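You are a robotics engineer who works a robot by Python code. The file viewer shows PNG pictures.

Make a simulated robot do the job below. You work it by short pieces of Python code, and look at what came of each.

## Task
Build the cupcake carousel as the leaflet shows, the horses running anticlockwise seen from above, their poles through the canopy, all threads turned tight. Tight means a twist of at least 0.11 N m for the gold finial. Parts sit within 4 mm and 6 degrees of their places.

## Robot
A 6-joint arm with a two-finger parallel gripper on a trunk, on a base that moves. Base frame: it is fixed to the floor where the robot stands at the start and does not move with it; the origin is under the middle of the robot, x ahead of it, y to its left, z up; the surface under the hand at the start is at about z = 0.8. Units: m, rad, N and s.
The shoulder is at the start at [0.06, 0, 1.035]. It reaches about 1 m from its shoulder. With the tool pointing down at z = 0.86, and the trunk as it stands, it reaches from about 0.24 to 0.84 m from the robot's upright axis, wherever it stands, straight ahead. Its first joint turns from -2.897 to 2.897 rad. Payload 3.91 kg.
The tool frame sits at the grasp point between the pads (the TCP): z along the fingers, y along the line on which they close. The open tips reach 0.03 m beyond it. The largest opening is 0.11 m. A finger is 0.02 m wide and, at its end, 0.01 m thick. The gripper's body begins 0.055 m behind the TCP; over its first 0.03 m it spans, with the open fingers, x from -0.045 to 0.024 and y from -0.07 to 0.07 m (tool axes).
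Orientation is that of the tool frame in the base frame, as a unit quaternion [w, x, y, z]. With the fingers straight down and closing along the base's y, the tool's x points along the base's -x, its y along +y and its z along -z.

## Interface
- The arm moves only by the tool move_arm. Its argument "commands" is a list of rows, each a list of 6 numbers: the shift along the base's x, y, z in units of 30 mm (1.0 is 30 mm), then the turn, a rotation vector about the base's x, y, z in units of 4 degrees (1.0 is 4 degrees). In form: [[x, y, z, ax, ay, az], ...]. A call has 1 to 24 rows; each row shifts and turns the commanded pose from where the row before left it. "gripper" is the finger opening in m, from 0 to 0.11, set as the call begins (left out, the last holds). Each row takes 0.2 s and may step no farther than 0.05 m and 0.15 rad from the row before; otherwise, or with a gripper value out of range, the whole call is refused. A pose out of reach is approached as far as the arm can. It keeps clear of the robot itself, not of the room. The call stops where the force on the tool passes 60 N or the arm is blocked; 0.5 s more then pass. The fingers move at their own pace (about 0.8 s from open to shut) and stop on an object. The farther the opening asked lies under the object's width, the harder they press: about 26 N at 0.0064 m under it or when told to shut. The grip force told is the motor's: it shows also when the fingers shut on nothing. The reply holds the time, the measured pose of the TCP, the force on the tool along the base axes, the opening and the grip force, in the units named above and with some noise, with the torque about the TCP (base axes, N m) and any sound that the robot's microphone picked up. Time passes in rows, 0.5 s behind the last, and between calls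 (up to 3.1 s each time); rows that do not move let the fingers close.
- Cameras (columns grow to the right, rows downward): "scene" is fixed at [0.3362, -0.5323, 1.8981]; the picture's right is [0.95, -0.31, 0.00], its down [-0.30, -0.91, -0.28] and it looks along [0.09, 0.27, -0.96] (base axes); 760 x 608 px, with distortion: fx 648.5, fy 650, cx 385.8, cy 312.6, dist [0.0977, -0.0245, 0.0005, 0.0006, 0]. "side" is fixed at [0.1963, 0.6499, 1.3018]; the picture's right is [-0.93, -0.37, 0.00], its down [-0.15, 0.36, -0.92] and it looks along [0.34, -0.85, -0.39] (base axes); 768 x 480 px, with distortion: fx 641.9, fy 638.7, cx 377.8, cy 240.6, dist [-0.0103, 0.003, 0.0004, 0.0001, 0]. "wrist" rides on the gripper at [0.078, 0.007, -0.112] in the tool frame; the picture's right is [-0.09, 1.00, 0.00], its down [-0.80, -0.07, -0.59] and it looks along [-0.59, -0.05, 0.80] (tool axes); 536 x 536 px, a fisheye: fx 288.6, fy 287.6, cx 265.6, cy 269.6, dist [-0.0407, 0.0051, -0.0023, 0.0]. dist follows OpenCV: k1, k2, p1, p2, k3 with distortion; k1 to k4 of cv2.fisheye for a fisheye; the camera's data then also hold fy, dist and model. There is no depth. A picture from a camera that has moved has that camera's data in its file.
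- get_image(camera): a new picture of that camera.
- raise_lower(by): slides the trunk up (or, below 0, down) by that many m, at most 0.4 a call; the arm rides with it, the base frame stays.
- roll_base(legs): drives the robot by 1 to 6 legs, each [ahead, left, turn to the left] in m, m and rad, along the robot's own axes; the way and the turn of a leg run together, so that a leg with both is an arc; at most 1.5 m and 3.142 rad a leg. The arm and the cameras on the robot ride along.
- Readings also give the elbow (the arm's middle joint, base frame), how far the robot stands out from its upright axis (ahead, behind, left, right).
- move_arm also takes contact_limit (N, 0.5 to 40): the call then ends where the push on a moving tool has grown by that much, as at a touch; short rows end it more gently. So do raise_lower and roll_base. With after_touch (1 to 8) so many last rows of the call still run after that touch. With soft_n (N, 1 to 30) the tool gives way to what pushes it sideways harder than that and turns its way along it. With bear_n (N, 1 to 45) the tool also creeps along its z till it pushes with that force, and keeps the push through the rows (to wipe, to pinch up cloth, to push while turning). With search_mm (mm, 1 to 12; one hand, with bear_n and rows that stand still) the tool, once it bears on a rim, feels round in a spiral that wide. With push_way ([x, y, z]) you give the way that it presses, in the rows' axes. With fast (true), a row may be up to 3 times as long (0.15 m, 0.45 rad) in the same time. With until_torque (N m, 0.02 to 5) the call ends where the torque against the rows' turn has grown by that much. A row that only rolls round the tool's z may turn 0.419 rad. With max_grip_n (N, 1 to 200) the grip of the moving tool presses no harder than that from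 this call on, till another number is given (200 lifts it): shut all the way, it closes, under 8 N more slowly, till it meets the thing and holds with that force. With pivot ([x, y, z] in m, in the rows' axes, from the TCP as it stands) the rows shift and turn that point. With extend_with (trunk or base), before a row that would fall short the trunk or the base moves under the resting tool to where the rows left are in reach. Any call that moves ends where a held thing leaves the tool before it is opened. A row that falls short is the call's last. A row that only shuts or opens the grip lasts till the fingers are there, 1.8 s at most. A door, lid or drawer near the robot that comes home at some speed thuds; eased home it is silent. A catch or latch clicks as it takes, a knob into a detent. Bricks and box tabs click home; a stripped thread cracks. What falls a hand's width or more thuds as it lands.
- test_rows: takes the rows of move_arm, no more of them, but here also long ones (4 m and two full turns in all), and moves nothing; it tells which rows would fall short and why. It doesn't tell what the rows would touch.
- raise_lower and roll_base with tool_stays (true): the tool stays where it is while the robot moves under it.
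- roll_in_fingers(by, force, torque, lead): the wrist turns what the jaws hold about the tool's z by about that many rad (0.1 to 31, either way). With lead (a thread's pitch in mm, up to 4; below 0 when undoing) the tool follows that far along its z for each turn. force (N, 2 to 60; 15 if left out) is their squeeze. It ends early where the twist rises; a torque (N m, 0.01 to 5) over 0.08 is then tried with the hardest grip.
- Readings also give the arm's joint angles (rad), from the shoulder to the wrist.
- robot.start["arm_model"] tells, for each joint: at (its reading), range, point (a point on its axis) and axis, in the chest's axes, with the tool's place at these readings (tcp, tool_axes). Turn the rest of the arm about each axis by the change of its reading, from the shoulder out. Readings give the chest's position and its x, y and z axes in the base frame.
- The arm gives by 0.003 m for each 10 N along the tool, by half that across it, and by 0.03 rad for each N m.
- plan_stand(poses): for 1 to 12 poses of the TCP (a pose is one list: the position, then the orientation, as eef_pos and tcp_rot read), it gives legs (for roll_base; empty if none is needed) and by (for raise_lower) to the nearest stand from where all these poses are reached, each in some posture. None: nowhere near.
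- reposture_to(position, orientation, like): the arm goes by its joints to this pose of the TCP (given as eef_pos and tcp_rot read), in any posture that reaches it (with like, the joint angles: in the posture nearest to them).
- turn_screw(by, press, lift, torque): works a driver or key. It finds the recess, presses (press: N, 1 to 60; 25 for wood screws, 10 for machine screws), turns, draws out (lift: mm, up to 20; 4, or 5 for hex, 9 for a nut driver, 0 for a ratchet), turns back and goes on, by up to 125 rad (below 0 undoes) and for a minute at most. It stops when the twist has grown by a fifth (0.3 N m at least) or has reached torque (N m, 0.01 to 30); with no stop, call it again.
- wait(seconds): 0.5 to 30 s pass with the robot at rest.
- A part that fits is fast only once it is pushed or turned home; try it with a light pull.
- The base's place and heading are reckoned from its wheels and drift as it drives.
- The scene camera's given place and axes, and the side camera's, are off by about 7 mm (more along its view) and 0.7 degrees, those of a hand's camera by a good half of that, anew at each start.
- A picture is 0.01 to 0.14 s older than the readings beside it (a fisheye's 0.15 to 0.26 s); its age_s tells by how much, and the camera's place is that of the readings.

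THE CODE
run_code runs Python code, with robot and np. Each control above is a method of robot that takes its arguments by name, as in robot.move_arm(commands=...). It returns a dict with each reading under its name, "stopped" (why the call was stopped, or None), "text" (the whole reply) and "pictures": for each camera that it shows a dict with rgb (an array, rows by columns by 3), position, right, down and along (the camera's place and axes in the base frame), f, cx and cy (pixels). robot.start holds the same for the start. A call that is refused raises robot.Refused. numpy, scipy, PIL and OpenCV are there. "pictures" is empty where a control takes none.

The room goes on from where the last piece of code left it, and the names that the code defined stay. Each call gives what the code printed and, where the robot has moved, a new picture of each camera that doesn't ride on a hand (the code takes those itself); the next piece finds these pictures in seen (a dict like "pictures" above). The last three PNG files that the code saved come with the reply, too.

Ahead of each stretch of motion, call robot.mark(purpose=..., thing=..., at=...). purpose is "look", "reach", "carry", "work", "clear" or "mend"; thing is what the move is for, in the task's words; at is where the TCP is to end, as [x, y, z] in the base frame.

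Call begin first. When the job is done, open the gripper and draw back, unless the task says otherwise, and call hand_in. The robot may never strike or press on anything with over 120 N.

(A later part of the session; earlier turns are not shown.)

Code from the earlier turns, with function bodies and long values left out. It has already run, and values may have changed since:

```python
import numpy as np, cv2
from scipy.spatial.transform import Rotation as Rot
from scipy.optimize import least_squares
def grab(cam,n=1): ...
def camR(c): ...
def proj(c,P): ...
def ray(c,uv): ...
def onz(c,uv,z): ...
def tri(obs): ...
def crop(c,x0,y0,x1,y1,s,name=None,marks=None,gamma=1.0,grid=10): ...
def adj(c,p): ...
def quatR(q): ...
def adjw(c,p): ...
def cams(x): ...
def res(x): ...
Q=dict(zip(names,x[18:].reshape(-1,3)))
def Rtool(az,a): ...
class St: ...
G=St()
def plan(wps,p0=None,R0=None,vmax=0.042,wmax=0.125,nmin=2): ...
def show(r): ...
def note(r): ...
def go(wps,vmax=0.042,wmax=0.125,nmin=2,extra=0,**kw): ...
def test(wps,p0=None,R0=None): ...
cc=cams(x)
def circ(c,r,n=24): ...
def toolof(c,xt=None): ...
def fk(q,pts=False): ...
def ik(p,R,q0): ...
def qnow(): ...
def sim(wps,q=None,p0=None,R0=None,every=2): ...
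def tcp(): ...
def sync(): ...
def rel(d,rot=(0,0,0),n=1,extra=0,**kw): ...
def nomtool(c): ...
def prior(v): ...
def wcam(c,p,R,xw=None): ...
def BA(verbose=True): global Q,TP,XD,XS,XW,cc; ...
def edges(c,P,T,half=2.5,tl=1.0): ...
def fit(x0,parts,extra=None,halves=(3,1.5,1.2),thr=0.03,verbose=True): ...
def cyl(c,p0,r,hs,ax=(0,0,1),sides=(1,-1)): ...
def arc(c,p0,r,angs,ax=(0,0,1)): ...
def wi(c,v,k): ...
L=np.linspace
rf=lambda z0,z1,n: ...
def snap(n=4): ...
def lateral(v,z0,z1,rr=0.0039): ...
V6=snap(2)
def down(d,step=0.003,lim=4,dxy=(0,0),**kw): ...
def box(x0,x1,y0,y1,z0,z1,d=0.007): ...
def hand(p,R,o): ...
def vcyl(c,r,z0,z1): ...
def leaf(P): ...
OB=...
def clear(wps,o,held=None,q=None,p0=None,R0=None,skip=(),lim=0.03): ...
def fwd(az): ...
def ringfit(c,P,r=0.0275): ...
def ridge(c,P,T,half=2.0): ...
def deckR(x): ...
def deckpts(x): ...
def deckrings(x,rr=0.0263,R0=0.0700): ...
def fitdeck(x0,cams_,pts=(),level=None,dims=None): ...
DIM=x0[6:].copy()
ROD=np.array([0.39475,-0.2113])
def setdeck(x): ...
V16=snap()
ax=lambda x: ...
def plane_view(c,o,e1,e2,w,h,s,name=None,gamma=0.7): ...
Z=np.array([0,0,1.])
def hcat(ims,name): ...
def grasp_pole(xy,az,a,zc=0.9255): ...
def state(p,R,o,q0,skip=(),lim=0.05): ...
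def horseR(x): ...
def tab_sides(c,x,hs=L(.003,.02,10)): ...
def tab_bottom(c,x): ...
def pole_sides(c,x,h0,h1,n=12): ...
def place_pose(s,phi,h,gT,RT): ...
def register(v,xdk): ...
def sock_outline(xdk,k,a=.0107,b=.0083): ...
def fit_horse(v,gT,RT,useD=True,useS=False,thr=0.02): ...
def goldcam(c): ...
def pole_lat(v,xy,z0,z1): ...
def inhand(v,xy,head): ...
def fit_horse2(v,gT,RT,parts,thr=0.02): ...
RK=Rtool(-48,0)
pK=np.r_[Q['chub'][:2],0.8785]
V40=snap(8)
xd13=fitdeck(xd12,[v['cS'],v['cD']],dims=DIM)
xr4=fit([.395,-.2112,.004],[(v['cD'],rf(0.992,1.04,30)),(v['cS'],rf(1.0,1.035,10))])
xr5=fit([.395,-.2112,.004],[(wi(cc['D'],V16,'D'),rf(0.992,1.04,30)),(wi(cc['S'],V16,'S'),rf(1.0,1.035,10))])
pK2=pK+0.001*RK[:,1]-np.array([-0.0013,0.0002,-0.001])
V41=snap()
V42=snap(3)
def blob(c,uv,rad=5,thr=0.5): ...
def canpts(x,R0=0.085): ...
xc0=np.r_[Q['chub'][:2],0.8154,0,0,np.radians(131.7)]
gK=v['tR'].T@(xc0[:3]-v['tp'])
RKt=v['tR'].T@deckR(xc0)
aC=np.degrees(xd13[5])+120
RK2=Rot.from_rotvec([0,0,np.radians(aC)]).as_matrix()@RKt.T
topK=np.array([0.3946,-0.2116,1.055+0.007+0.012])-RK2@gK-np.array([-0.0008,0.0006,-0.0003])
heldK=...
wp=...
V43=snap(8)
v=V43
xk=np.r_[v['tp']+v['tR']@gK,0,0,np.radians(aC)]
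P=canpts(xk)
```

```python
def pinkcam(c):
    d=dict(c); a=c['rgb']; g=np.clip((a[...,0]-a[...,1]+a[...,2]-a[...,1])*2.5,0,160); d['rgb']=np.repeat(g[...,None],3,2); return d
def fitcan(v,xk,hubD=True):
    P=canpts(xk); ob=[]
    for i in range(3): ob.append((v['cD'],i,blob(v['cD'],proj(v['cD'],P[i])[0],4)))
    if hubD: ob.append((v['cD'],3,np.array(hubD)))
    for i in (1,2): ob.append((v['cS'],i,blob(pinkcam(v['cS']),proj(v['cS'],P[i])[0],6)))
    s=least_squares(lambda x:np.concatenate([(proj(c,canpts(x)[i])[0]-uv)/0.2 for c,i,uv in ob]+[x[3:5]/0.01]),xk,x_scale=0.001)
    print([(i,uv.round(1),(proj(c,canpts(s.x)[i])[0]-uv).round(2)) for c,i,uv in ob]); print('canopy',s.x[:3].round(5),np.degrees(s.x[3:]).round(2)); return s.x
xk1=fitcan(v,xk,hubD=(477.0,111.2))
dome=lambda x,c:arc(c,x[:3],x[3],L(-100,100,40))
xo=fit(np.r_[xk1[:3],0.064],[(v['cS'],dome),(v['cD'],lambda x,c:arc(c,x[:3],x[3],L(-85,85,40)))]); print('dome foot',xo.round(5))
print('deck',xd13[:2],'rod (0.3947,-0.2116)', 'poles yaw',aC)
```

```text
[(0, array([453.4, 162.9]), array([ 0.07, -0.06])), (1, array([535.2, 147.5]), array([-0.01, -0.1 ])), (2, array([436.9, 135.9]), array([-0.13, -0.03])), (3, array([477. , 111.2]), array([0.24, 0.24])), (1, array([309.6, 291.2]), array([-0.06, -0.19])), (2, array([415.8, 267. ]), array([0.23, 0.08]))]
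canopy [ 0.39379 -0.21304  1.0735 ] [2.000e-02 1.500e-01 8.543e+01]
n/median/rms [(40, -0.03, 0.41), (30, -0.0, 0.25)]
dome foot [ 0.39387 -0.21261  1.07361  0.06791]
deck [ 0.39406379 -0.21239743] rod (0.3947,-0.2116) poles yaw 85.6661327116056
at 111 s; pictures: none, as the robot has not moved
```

```python
rows=[[0.0008/0.03,0.0012/0.03,-0.004/0.03,0,-0.1/4,0.2/4]]+[[0,0,-0.004/0.03,0,0,0] for _ in range(15)]
r=robot.move_arm(commands=rows,contact_limit=4.5); note(r)
if r['stopped'] is None: G.p=G.p+np.array(rows).sum(0)[:3]*0.03; G.R=Rot.from_rotvec(np.radians([0,-.1,.2])).as_matrix()@G.R
else: G.p=np.r_[G.p[:2]+[.0008,.0012],G.mp[2]]
V44=snap(6); v=V44
xk2=fitcan(v,xk1+np.r_[v['tp']-V43['tp'],0,0,0],hubD=False)
crop(v['cW'],230,55,300,115,12,'a.png',gamma=0.7)
crop(v['cD'],385,130,565,280,7,'b.png',gamma=0.7)
```

```text
{'stopped': None, 'eef_pos': [0.3948, -0.2114, 1.0725], 'tcp_rot': [-0.002, 0.731, 0.683, 0.001], 'contact_force': [0.9, -0.5, -3.5], 'torque': [0.03, 0.0, -0.04], 'opening': 0.0288, 'grasp_force': 26.3, 'joint angles': [0.398, 0.291, 0.0, 1.669, 0.003, 1.185, 1.239]}
["joints allow a turn about the tool's z of: [1.745, -4.189]"]
[(0, array([450.4, 209.8]), array([0.04, 0.02])), (1, array([530.1, 191.3]), array([0.1 , 0.03])), (2, array([434.5, 177.3]), array([-0.02, -0.01])), (1, array([314.5, 303.7]), array([-0.04, -0.06])), (2, array([413.6, 281. ]), array([0.17, 0.  ]))]
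canopy [ 0.39409 -0.21153  1.0095 ] [2.500e-01 4.000e-02 8.547e+01]
at 114 s; pictures: scene, side, a.png, b.png
```

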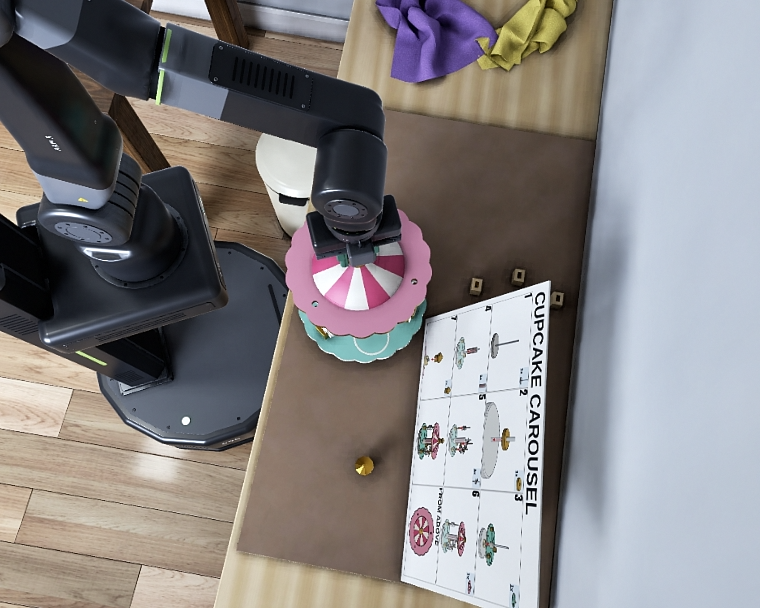

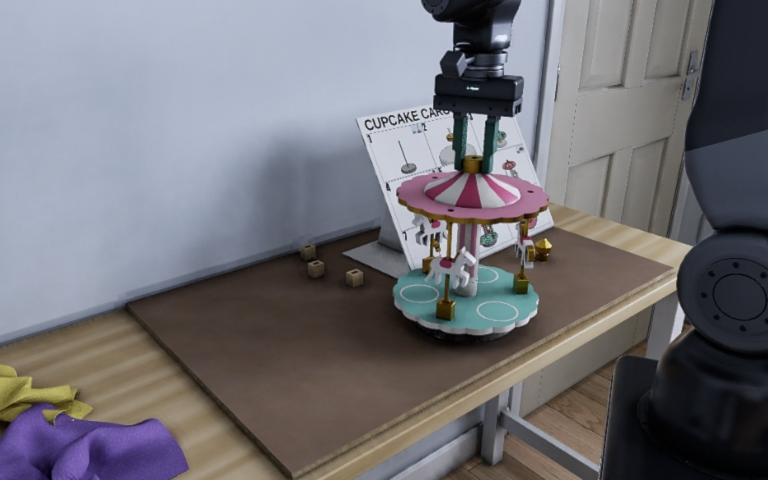

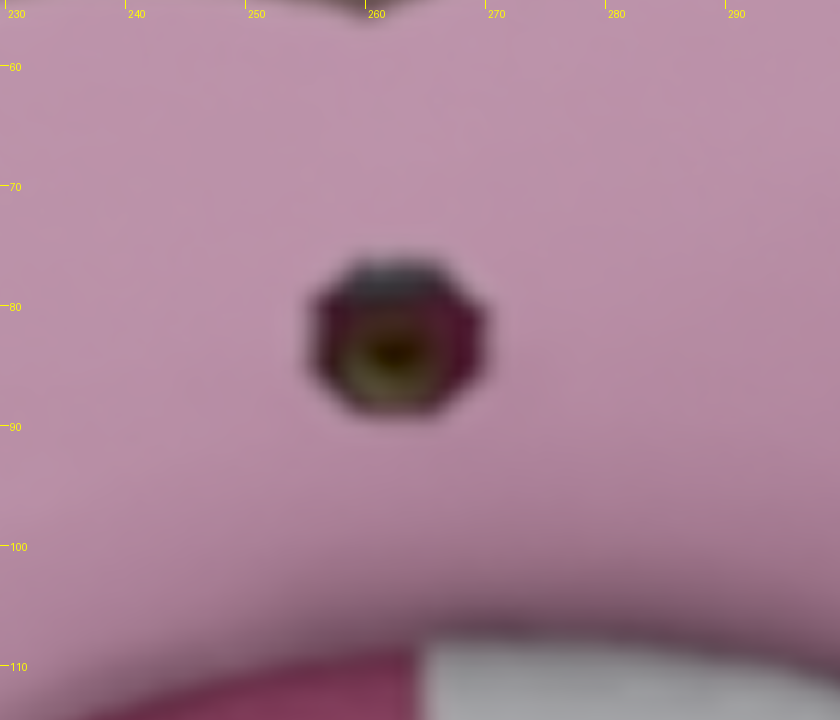

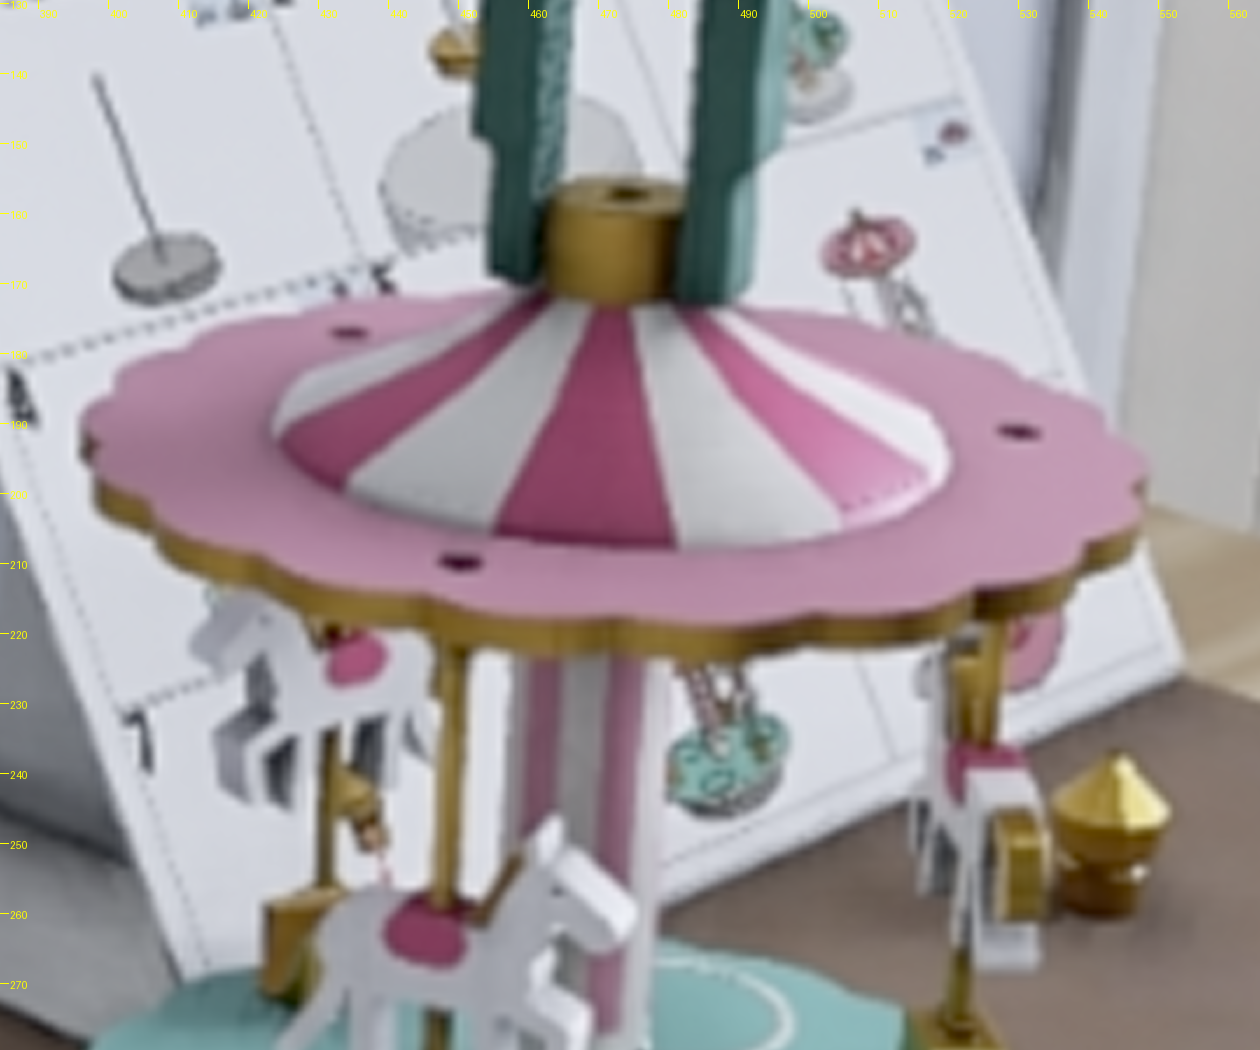

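```python
r=down(0.0205,0.002,5.5)
V45=snap(6); v=V45; print(v['tp']-V44['tp'])
crop(v['cW'],150,55,400,290,5,'a.png',gamma=0.7)
crop(v['cD'],385,140,565,290,7,'b.png',gamma=0.7)
```

```text
{'stopped': "stopped in row 11: the force on the tool changed by as much as was asked; the commanded pose now lies on the row's line, as far along as the tool got", 'eef_pos': [0.3939, -0.2105, 1.0549], 'tcp_rot': [-0.002, 0.731, 0.683, 0.001], 'contact_force': [0.2, -0.2, -1.5], 'torque': [-0.01, -0.07, 0.04], 'opening': 0.0287, 'grasp_force': 26.2, 'joint angles': [0.4, 0.314, 0.0, 1.695, 0.003, 1.134, 1.237]}
["joints allow a turn about the tool's z of: [1.745, -4.189]", "stopped in row 11: the force on the tool changed by as much as was asked; the commanded pose now lies on the row's line, as far along as the tool got"]
[-7.39286503e-06  9.57847050e-05 -1.78848333e-02]
at 117 s; pictures: scene, side, a.png, b.png
```

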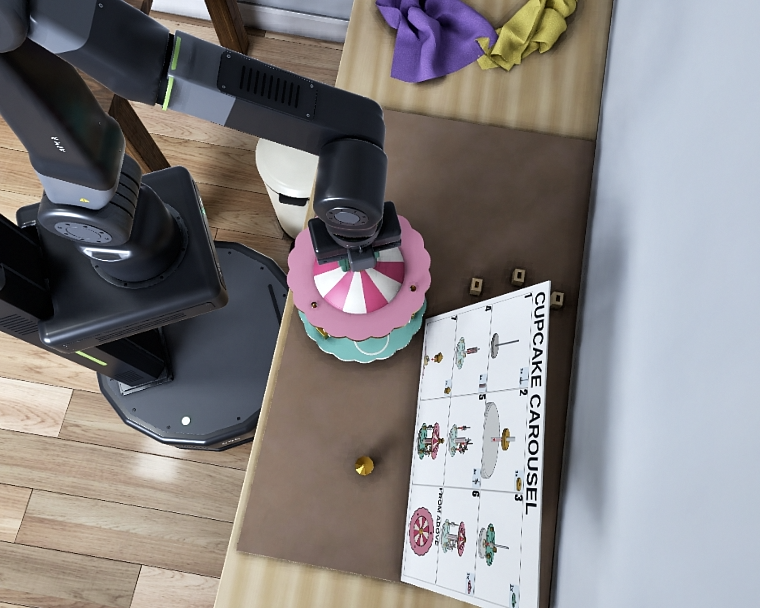

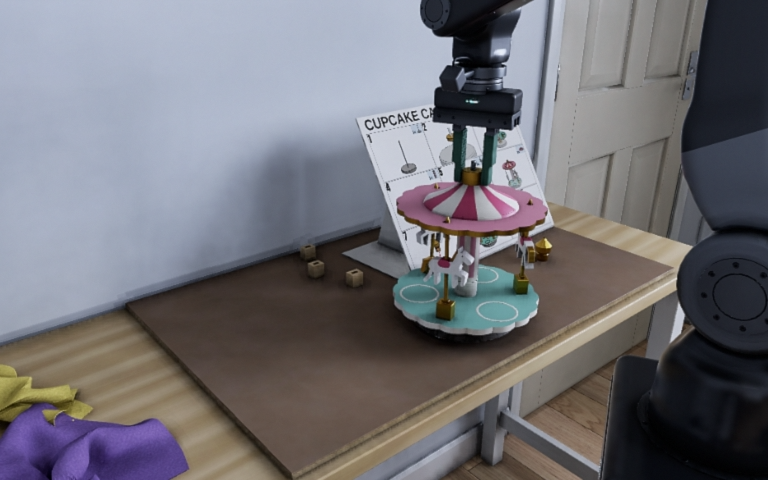

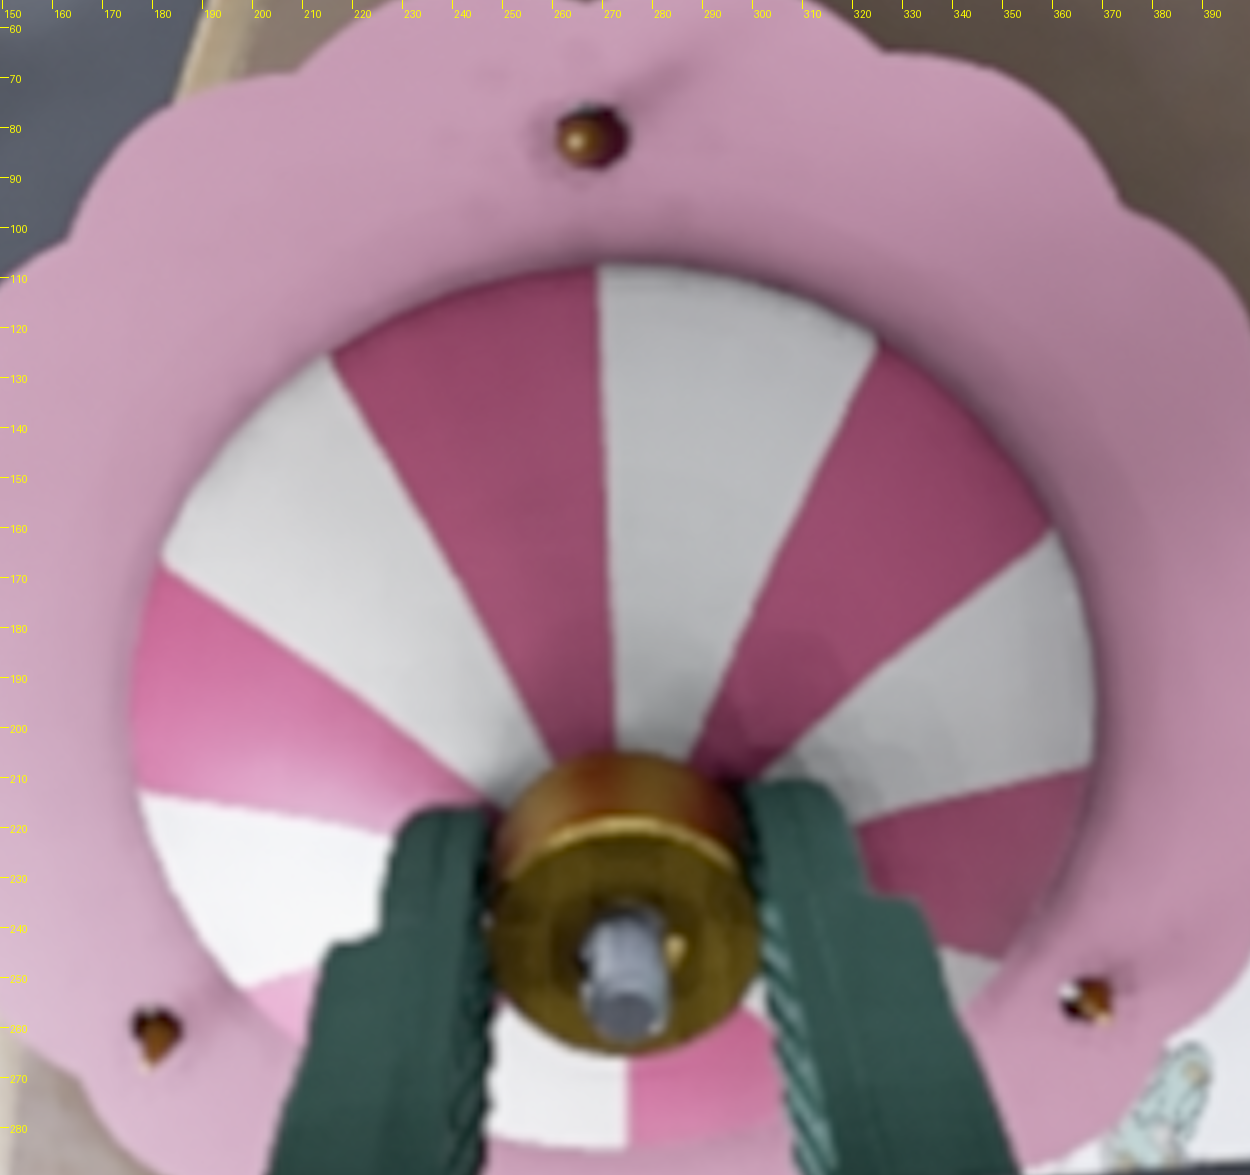

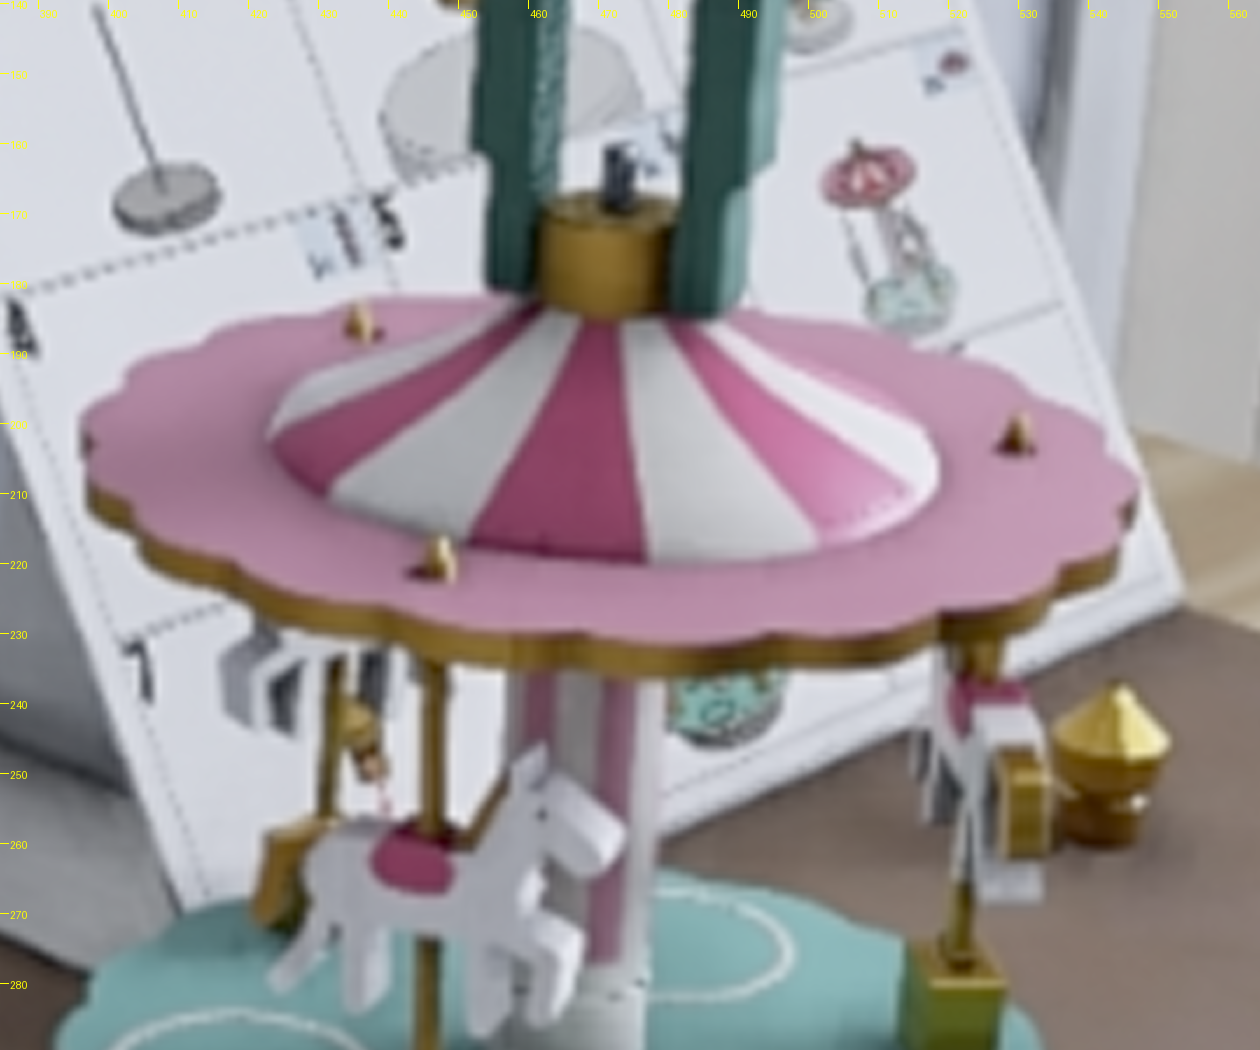

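```python
xd14=fitdeck(xd13,[v['cS'],v['cD']],dims=DIM,level=0.003)
ob=[(v['cD'],0,(446.0,221.0)),(v['cD'],1,(529.6,203.2)),(v['cD'],2,(436.2,187.8)),(v['cW'],0,(268.2,81.7)),(v['cW'],1,(180.7,260.3)),(v['cW'],2,(366.8,254.7))]
s=least_squares(lambda x:np.concatenate([(proj(c,canpts(x)[i])[0]-uv)/0.4 for c,i,uv in ob]+[x[3:5]/0.004]),xk2,x_scale=0.001); print(s.x[:3].round(4),np.degrees(s.x[3:]).round(2),'deck C',np.degrees(xd14[5])+120)
```

```text
[(30, 0.1), (146, 0.1)] []
deck [ 0.39413 -0.21245  0.84862] tilt deg [-0.01  0.05] angle A -34.52 [0.02832 0.06998]
[ 0.3947 -0.211   0.9926] [ 0.2   0.09 83.06] deck C 85.48390157778309
at 117 s; pictures: none, as the robot has not moved
```

```python
r=rel([0,0,-0.0012],rot=(0,0,2.4),n=2,extra=1)
robot.mark(purpose='clear',thing='canopy',at=(G.p+[0,0,0.05]).tolist())
r=rel([0,0,0],gripper=0.046)
V46=snap(6); v=V46
crop(v['cW'],150,55,400,290,4,'a.png',gamma=0.7)
def facing(c,p): d=(np.array(p)-c['position'])*[1,1,0]; d/=np.linalg.norm(d); return np.cross(d,Z)
o=np.r_[Q['fin'][:2],0]
hcat([plane_view(c,o,facing(c,Q['fin']),Z,(-.022,.022),(.798,.86),.0001) for c in (cc['W1'],cc['W2'],v['cD'])],'b.png')
hcat([plane_view(v['cS'],np.r_[Q['fin'][:2],0.832],np.array([1,0,0.]),np.array([0,1,0.]),(-.022,.022),(-.022,.022),.00006)],'c.png')
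```

```text
{'stopped': None, 'eef_pos': [0.3937, -0.21, 1.055], 'tcp_rot': [0.0, 0.715, 0.699, 0.002], 'contact_force': [0.2, 0.8, 1.3], 'torque': [0.06, 0.05, -0.01], 'opening': 0.0285, 'grasp_force': 25.4, 'joint angles': [0.398, 0.312, 0.0, 1.698, 0.003, 1.129, 1.192]}
["joints allow a turn about the tool's z of: [1.745, -4.189]"]
{'stopped': None, 'eef_pos': [0.3949, -0.2106, 1.0545], 'tcp_rot': [0.0, 0.715, 0.699, 0.002], 'contact_force': [-0.2, 0.1, 0.7], 'torque': [-0.02, 0.0, 0.0], 'opening': 0.0467, 'grasp_force': 0.1, 'joint angles': [0.396, 0.312, 0.0, 1.698, 0.003, 1.129, 1.194]}
['mean force: [-0.15, 0.04, 0.28]', "joints allow a turn about the tool's z of: [1.745, -4.189]"]
at 119 s; pictures: scene, side, a.png, b.png, c.png
```

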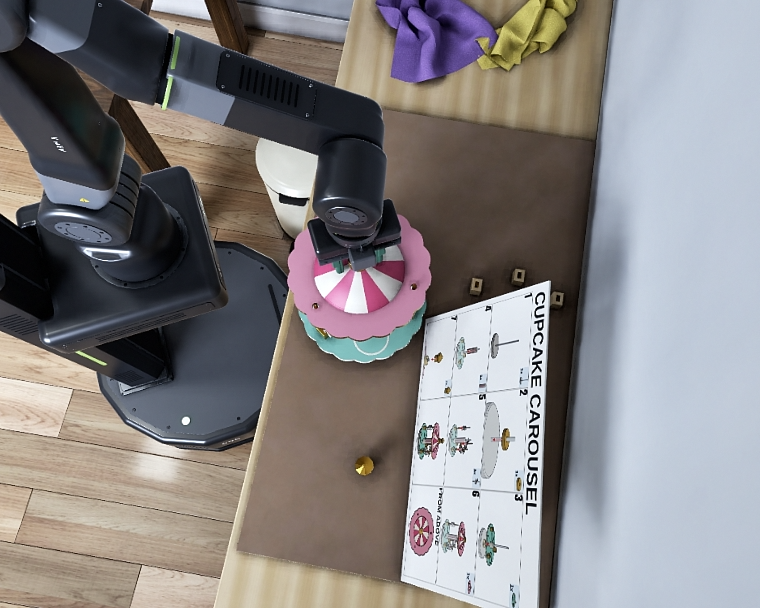

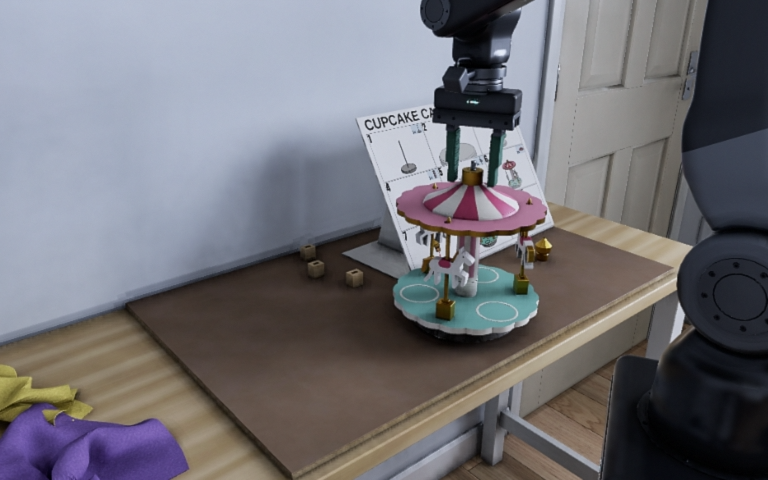

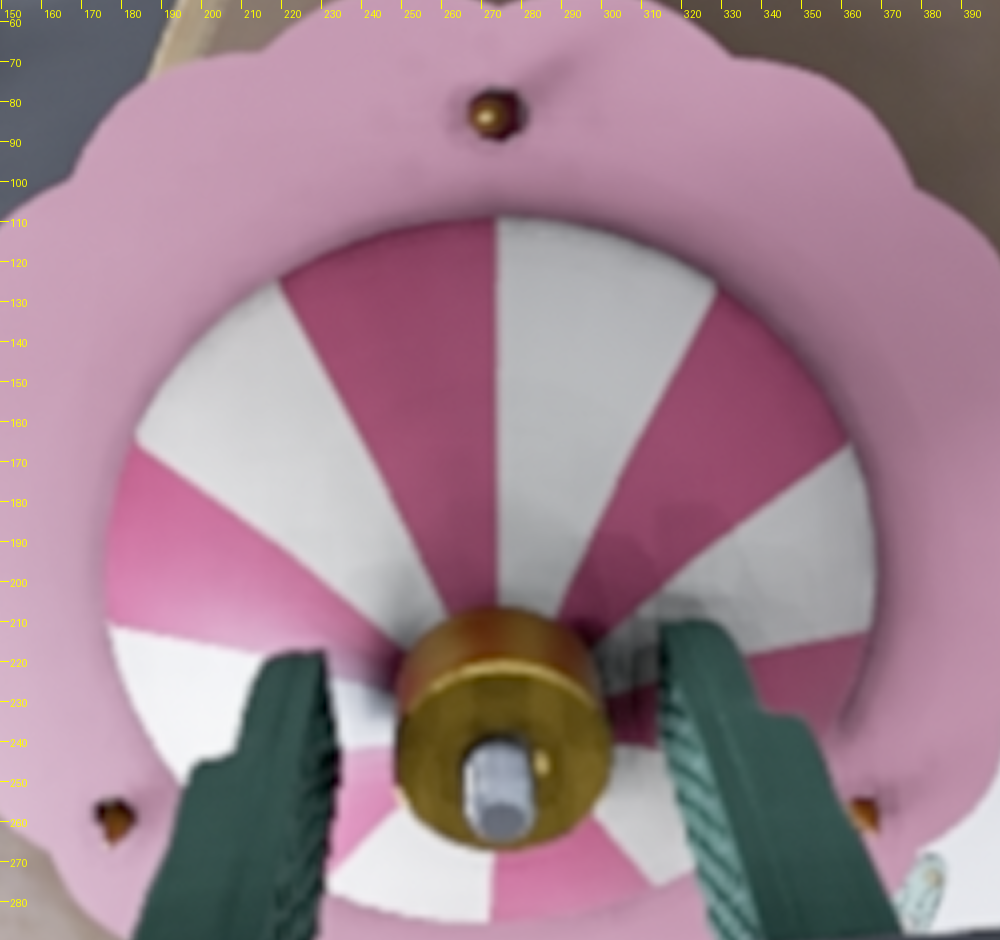

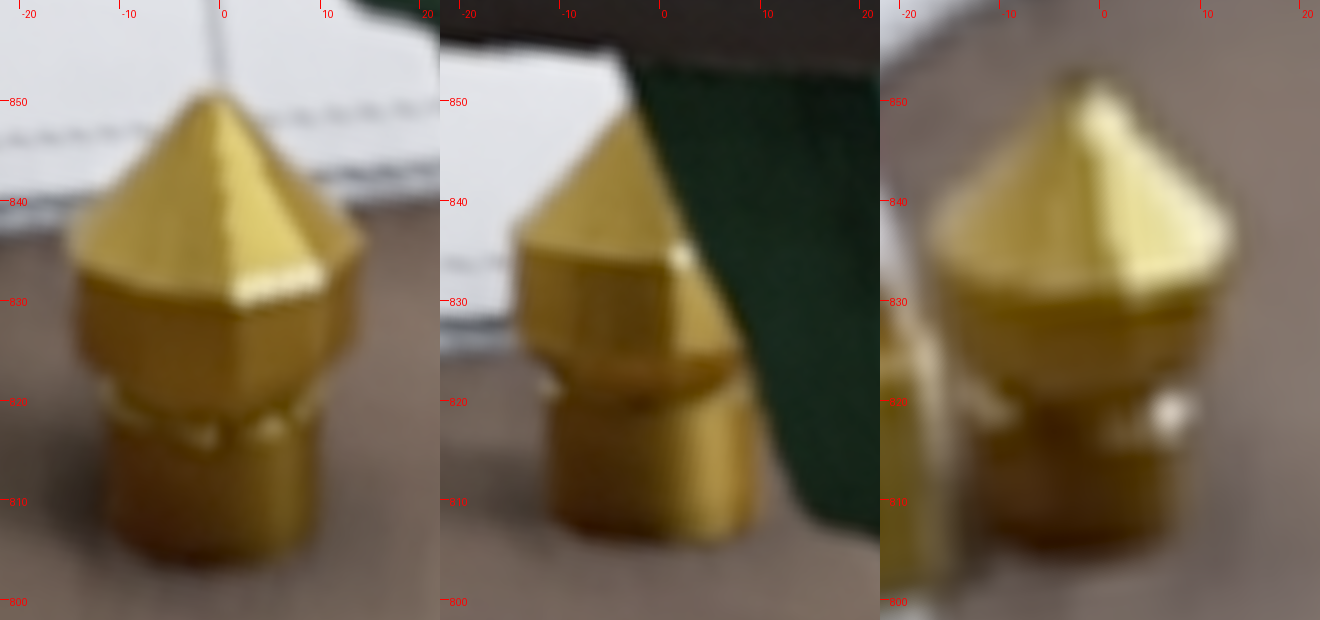

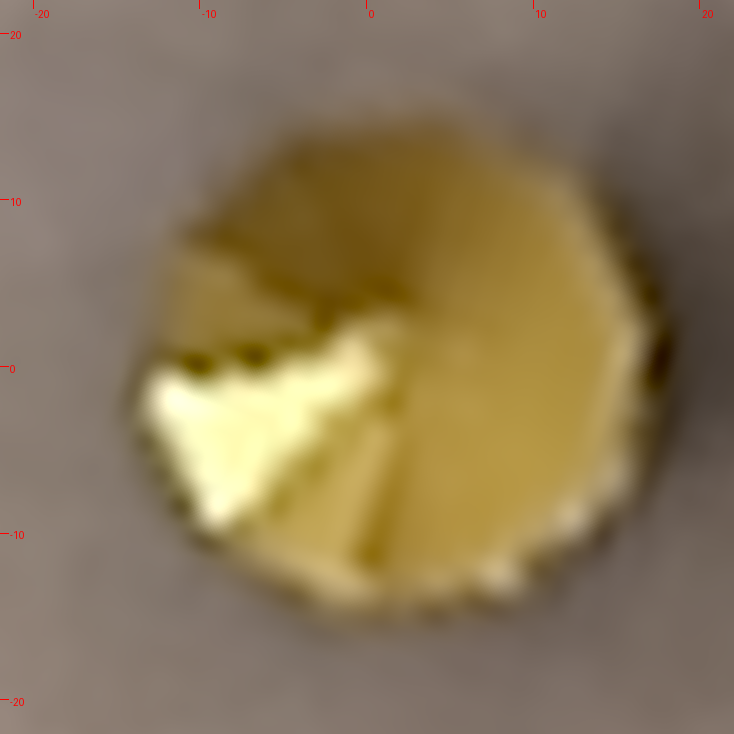

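```python
for k in('canopy','dome','chub'): OB.pop(k)
OB['canopy']=vcyl(ROD,.11,.8,.999); OB['dome']=vcyl(ROD,.04,.8,1.012); OB['chub']=vcyl(ROD,.015,.8,1.043)
FIN=np.array([0.3148,-0.4756]); RF=Rtool(-65,0); pF=np.r_[FIN,0.8505]
wp=[(G.p+[0,-0.002,0.052],G.R),([0.36,-0.34,1.085],Rtool(-78,0)),([0.322,-0.46,0.985],Rtool(-66,0)),(pF+[0,0,0.055],RF)]
q=clear(wp,0.046)
robot.mark(purpose='reach',thing='gold finial',at=pF.tolist())
r=go(wp,vmax=0.038)
V47=snap(6); v=V47; print(v['tp']-G.p)
dec=lambda c,r,z,a0: np.array([[c[0]+r*np.cos(a),c[1]+r*np.sin(a),z] for a in np.radians(a0+36*np.arange(10))])
crop(v['cW'],220,150,325,240,10,'a.png',gamma=0.7,marks=proj(v['cW'],np.r_[dec(FIN,.015,.836,7),[np.r_[FIN,.852]]]))
crop(V6['W'],260,230,295,272,22,'b.png',gamma=1.0,grid=5)
crop(v['cD'],385,140,565,350,5.5,'c.png',gamma=0.7)
```

```text
rows 14 / 44 near: {'hand-rod': (17, 0), 'hand-fin': (25, 43), 'hand-canopy': (25, 0), 'hand-dome': (12, 0), 'hand-chub': (7, 0)}
 q min [ 0.4   0.26  1.38 -0.    0.93  0.18  0.  ] max [0.96 0.81 1.69 0.   1.28 1.2  0.  ] end [ 0.96  0.81  1.4  -0.    0.93  0.18]
{'stopped': None, 'eef_pos': [0.3144, -0.4747, 0.9061], 'tcp_rot': [-0.002, 0.539, 0.842, 0.002], 'contact_force': [0.6, 0.1, 0.6], 'torque': [0.0, -0.01, 0.01], 'opening': 0.0467, 'grasp_force': 0.0, 'joint angles': [0.956, 0.812, 0.0, 1.405, 0.002, 0.929, 0.178]}
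["joints allow a turn about the tool's z of: [2.793, -3.142]"]
err mm [-0.4  0.9  0.6] deg [ 0.32  0.07 -0.25]
[-0.00079054  0.00066528 -0.00030299]
at 123 s; pictures: scene, side, a.png, b.png, c.png
```

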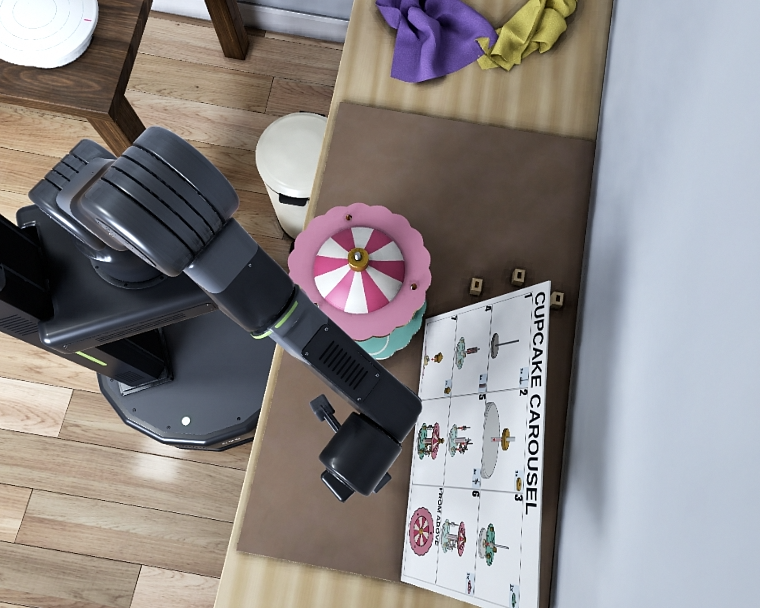

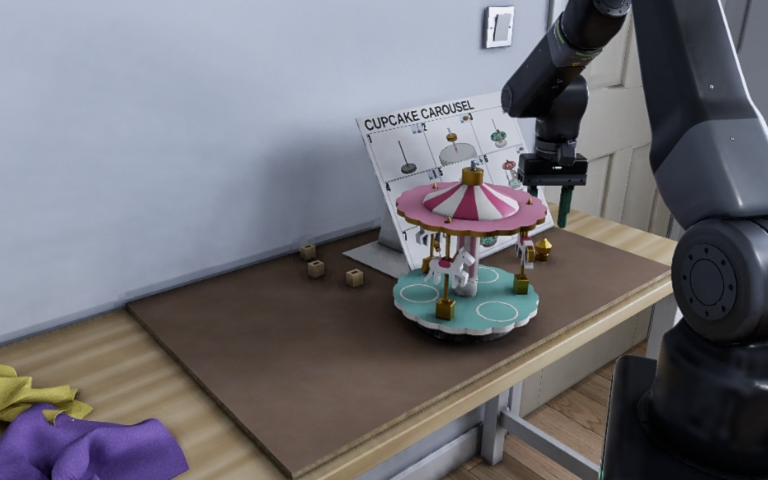

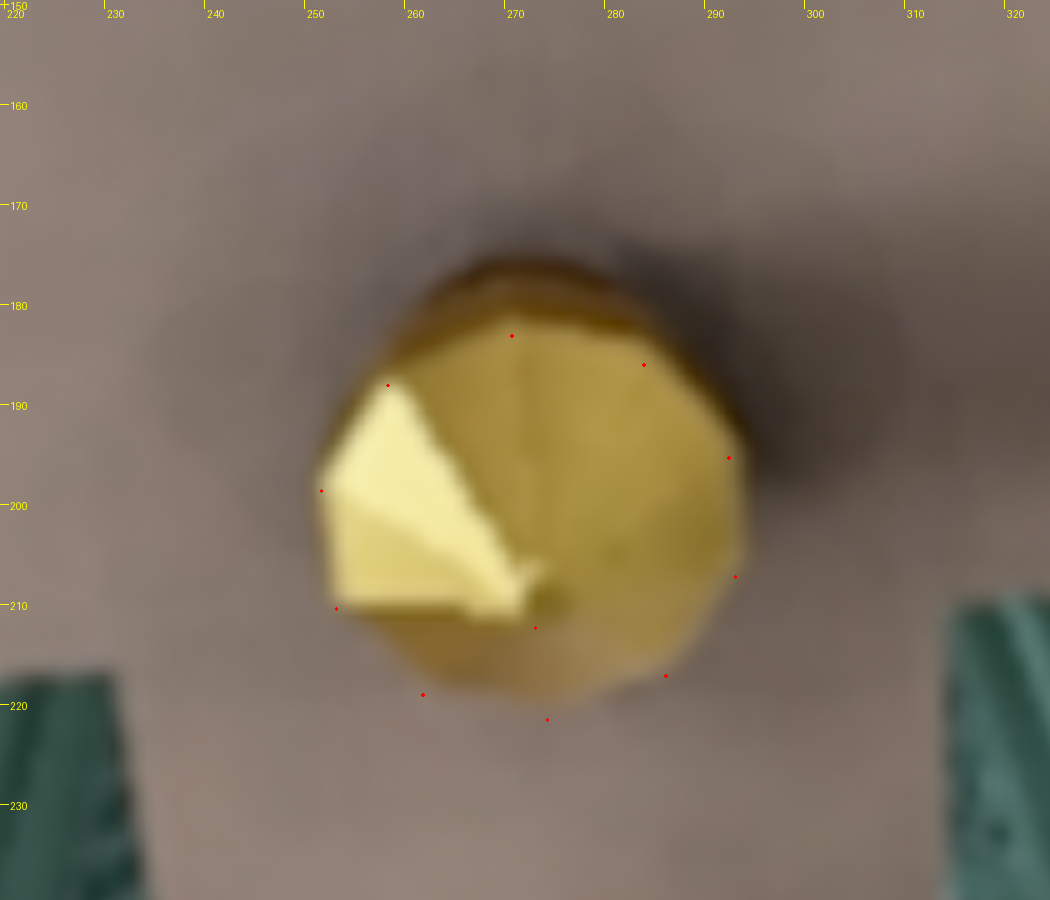

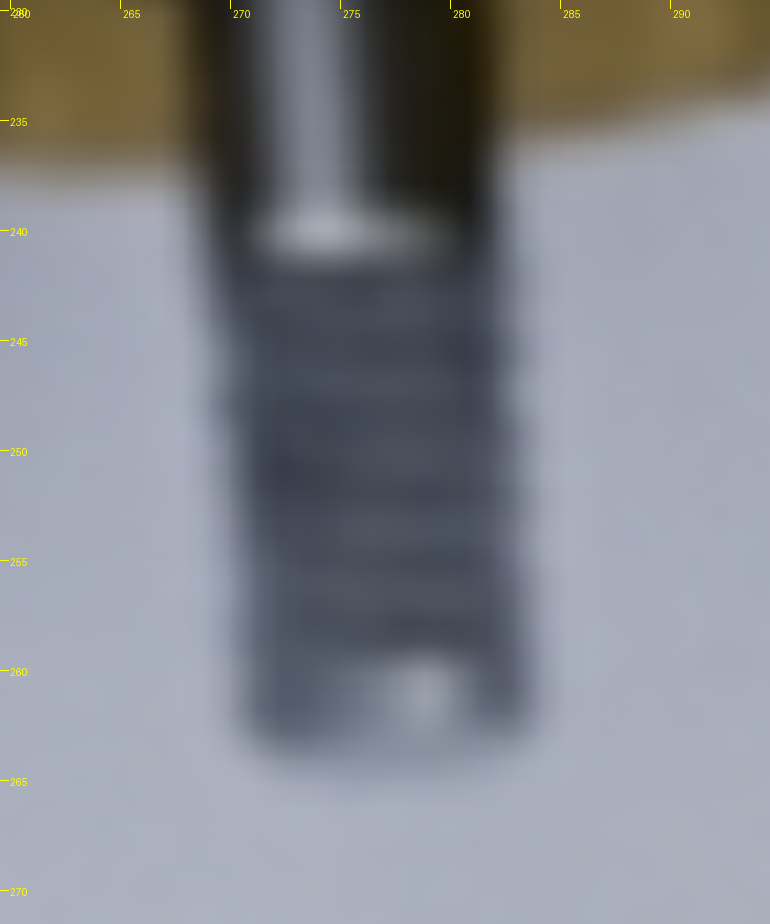

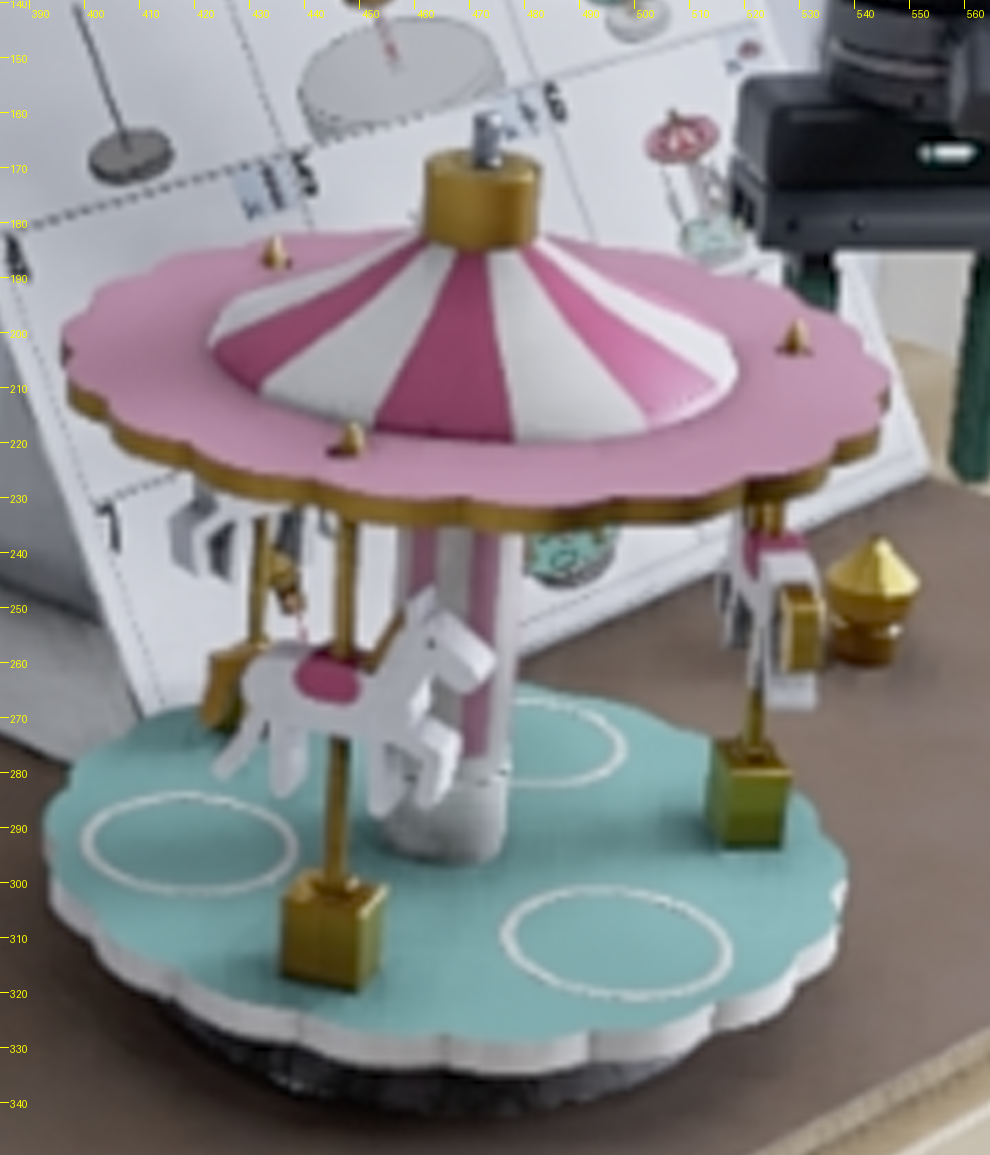

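```python
FIN2=FIN+(0.001*RF[:,0]+0.0003*RF[:,1])[:2]
pF=np.r_[FIN2,0.8505]-np.array([-0.0007,0.0006,-0.0002])
RFc=Rot.from_rotvec(np.radians([-0.2,0,0.2])).as_matrix()@RF
r=go([(pF,RFc)],vmax=0.02)
V48=snap(6); v=V48; print(v['tR'].T@(np.r_[FIN2,.836]-v['tp']))
crop(v['cW'],215,185,335,285,9,'a.png',gamma=0.7,marks=proj(v['cW'],np.r_[dec(FIN2,.015,.836,7),[np.r_[FIN2,.852]]]))
crop(v['cD'],515,205,575,275,12,'c.png',gamma=0.7)
```

```text
{'stopped': None, 'eef_pos': [0.3144, -0.4757, 0.8509], 'tcp_rot': [0.002, 0.533, 0.846, -0.002], 'contact_force': [0.3, 0.2, 0.1], 'torque': [0.03, 0.02, 0.01], 'opening': 0.0467, 'grasp_force': 0.1, 'joint angles': [0.956, 0.901, 0.0, 1.431, 0.0, 0.801, 0.169]}
["joints allow a turn about the tool's z of: [2.793, -3.142]"]
err mm [-0.9 -0.5  0.2] deg [-0.12 -0.07  0.38]
[0.00033248 0.00059734 0.01450038]
at 125 s; pictures: scene, side, a.png, c.png
```

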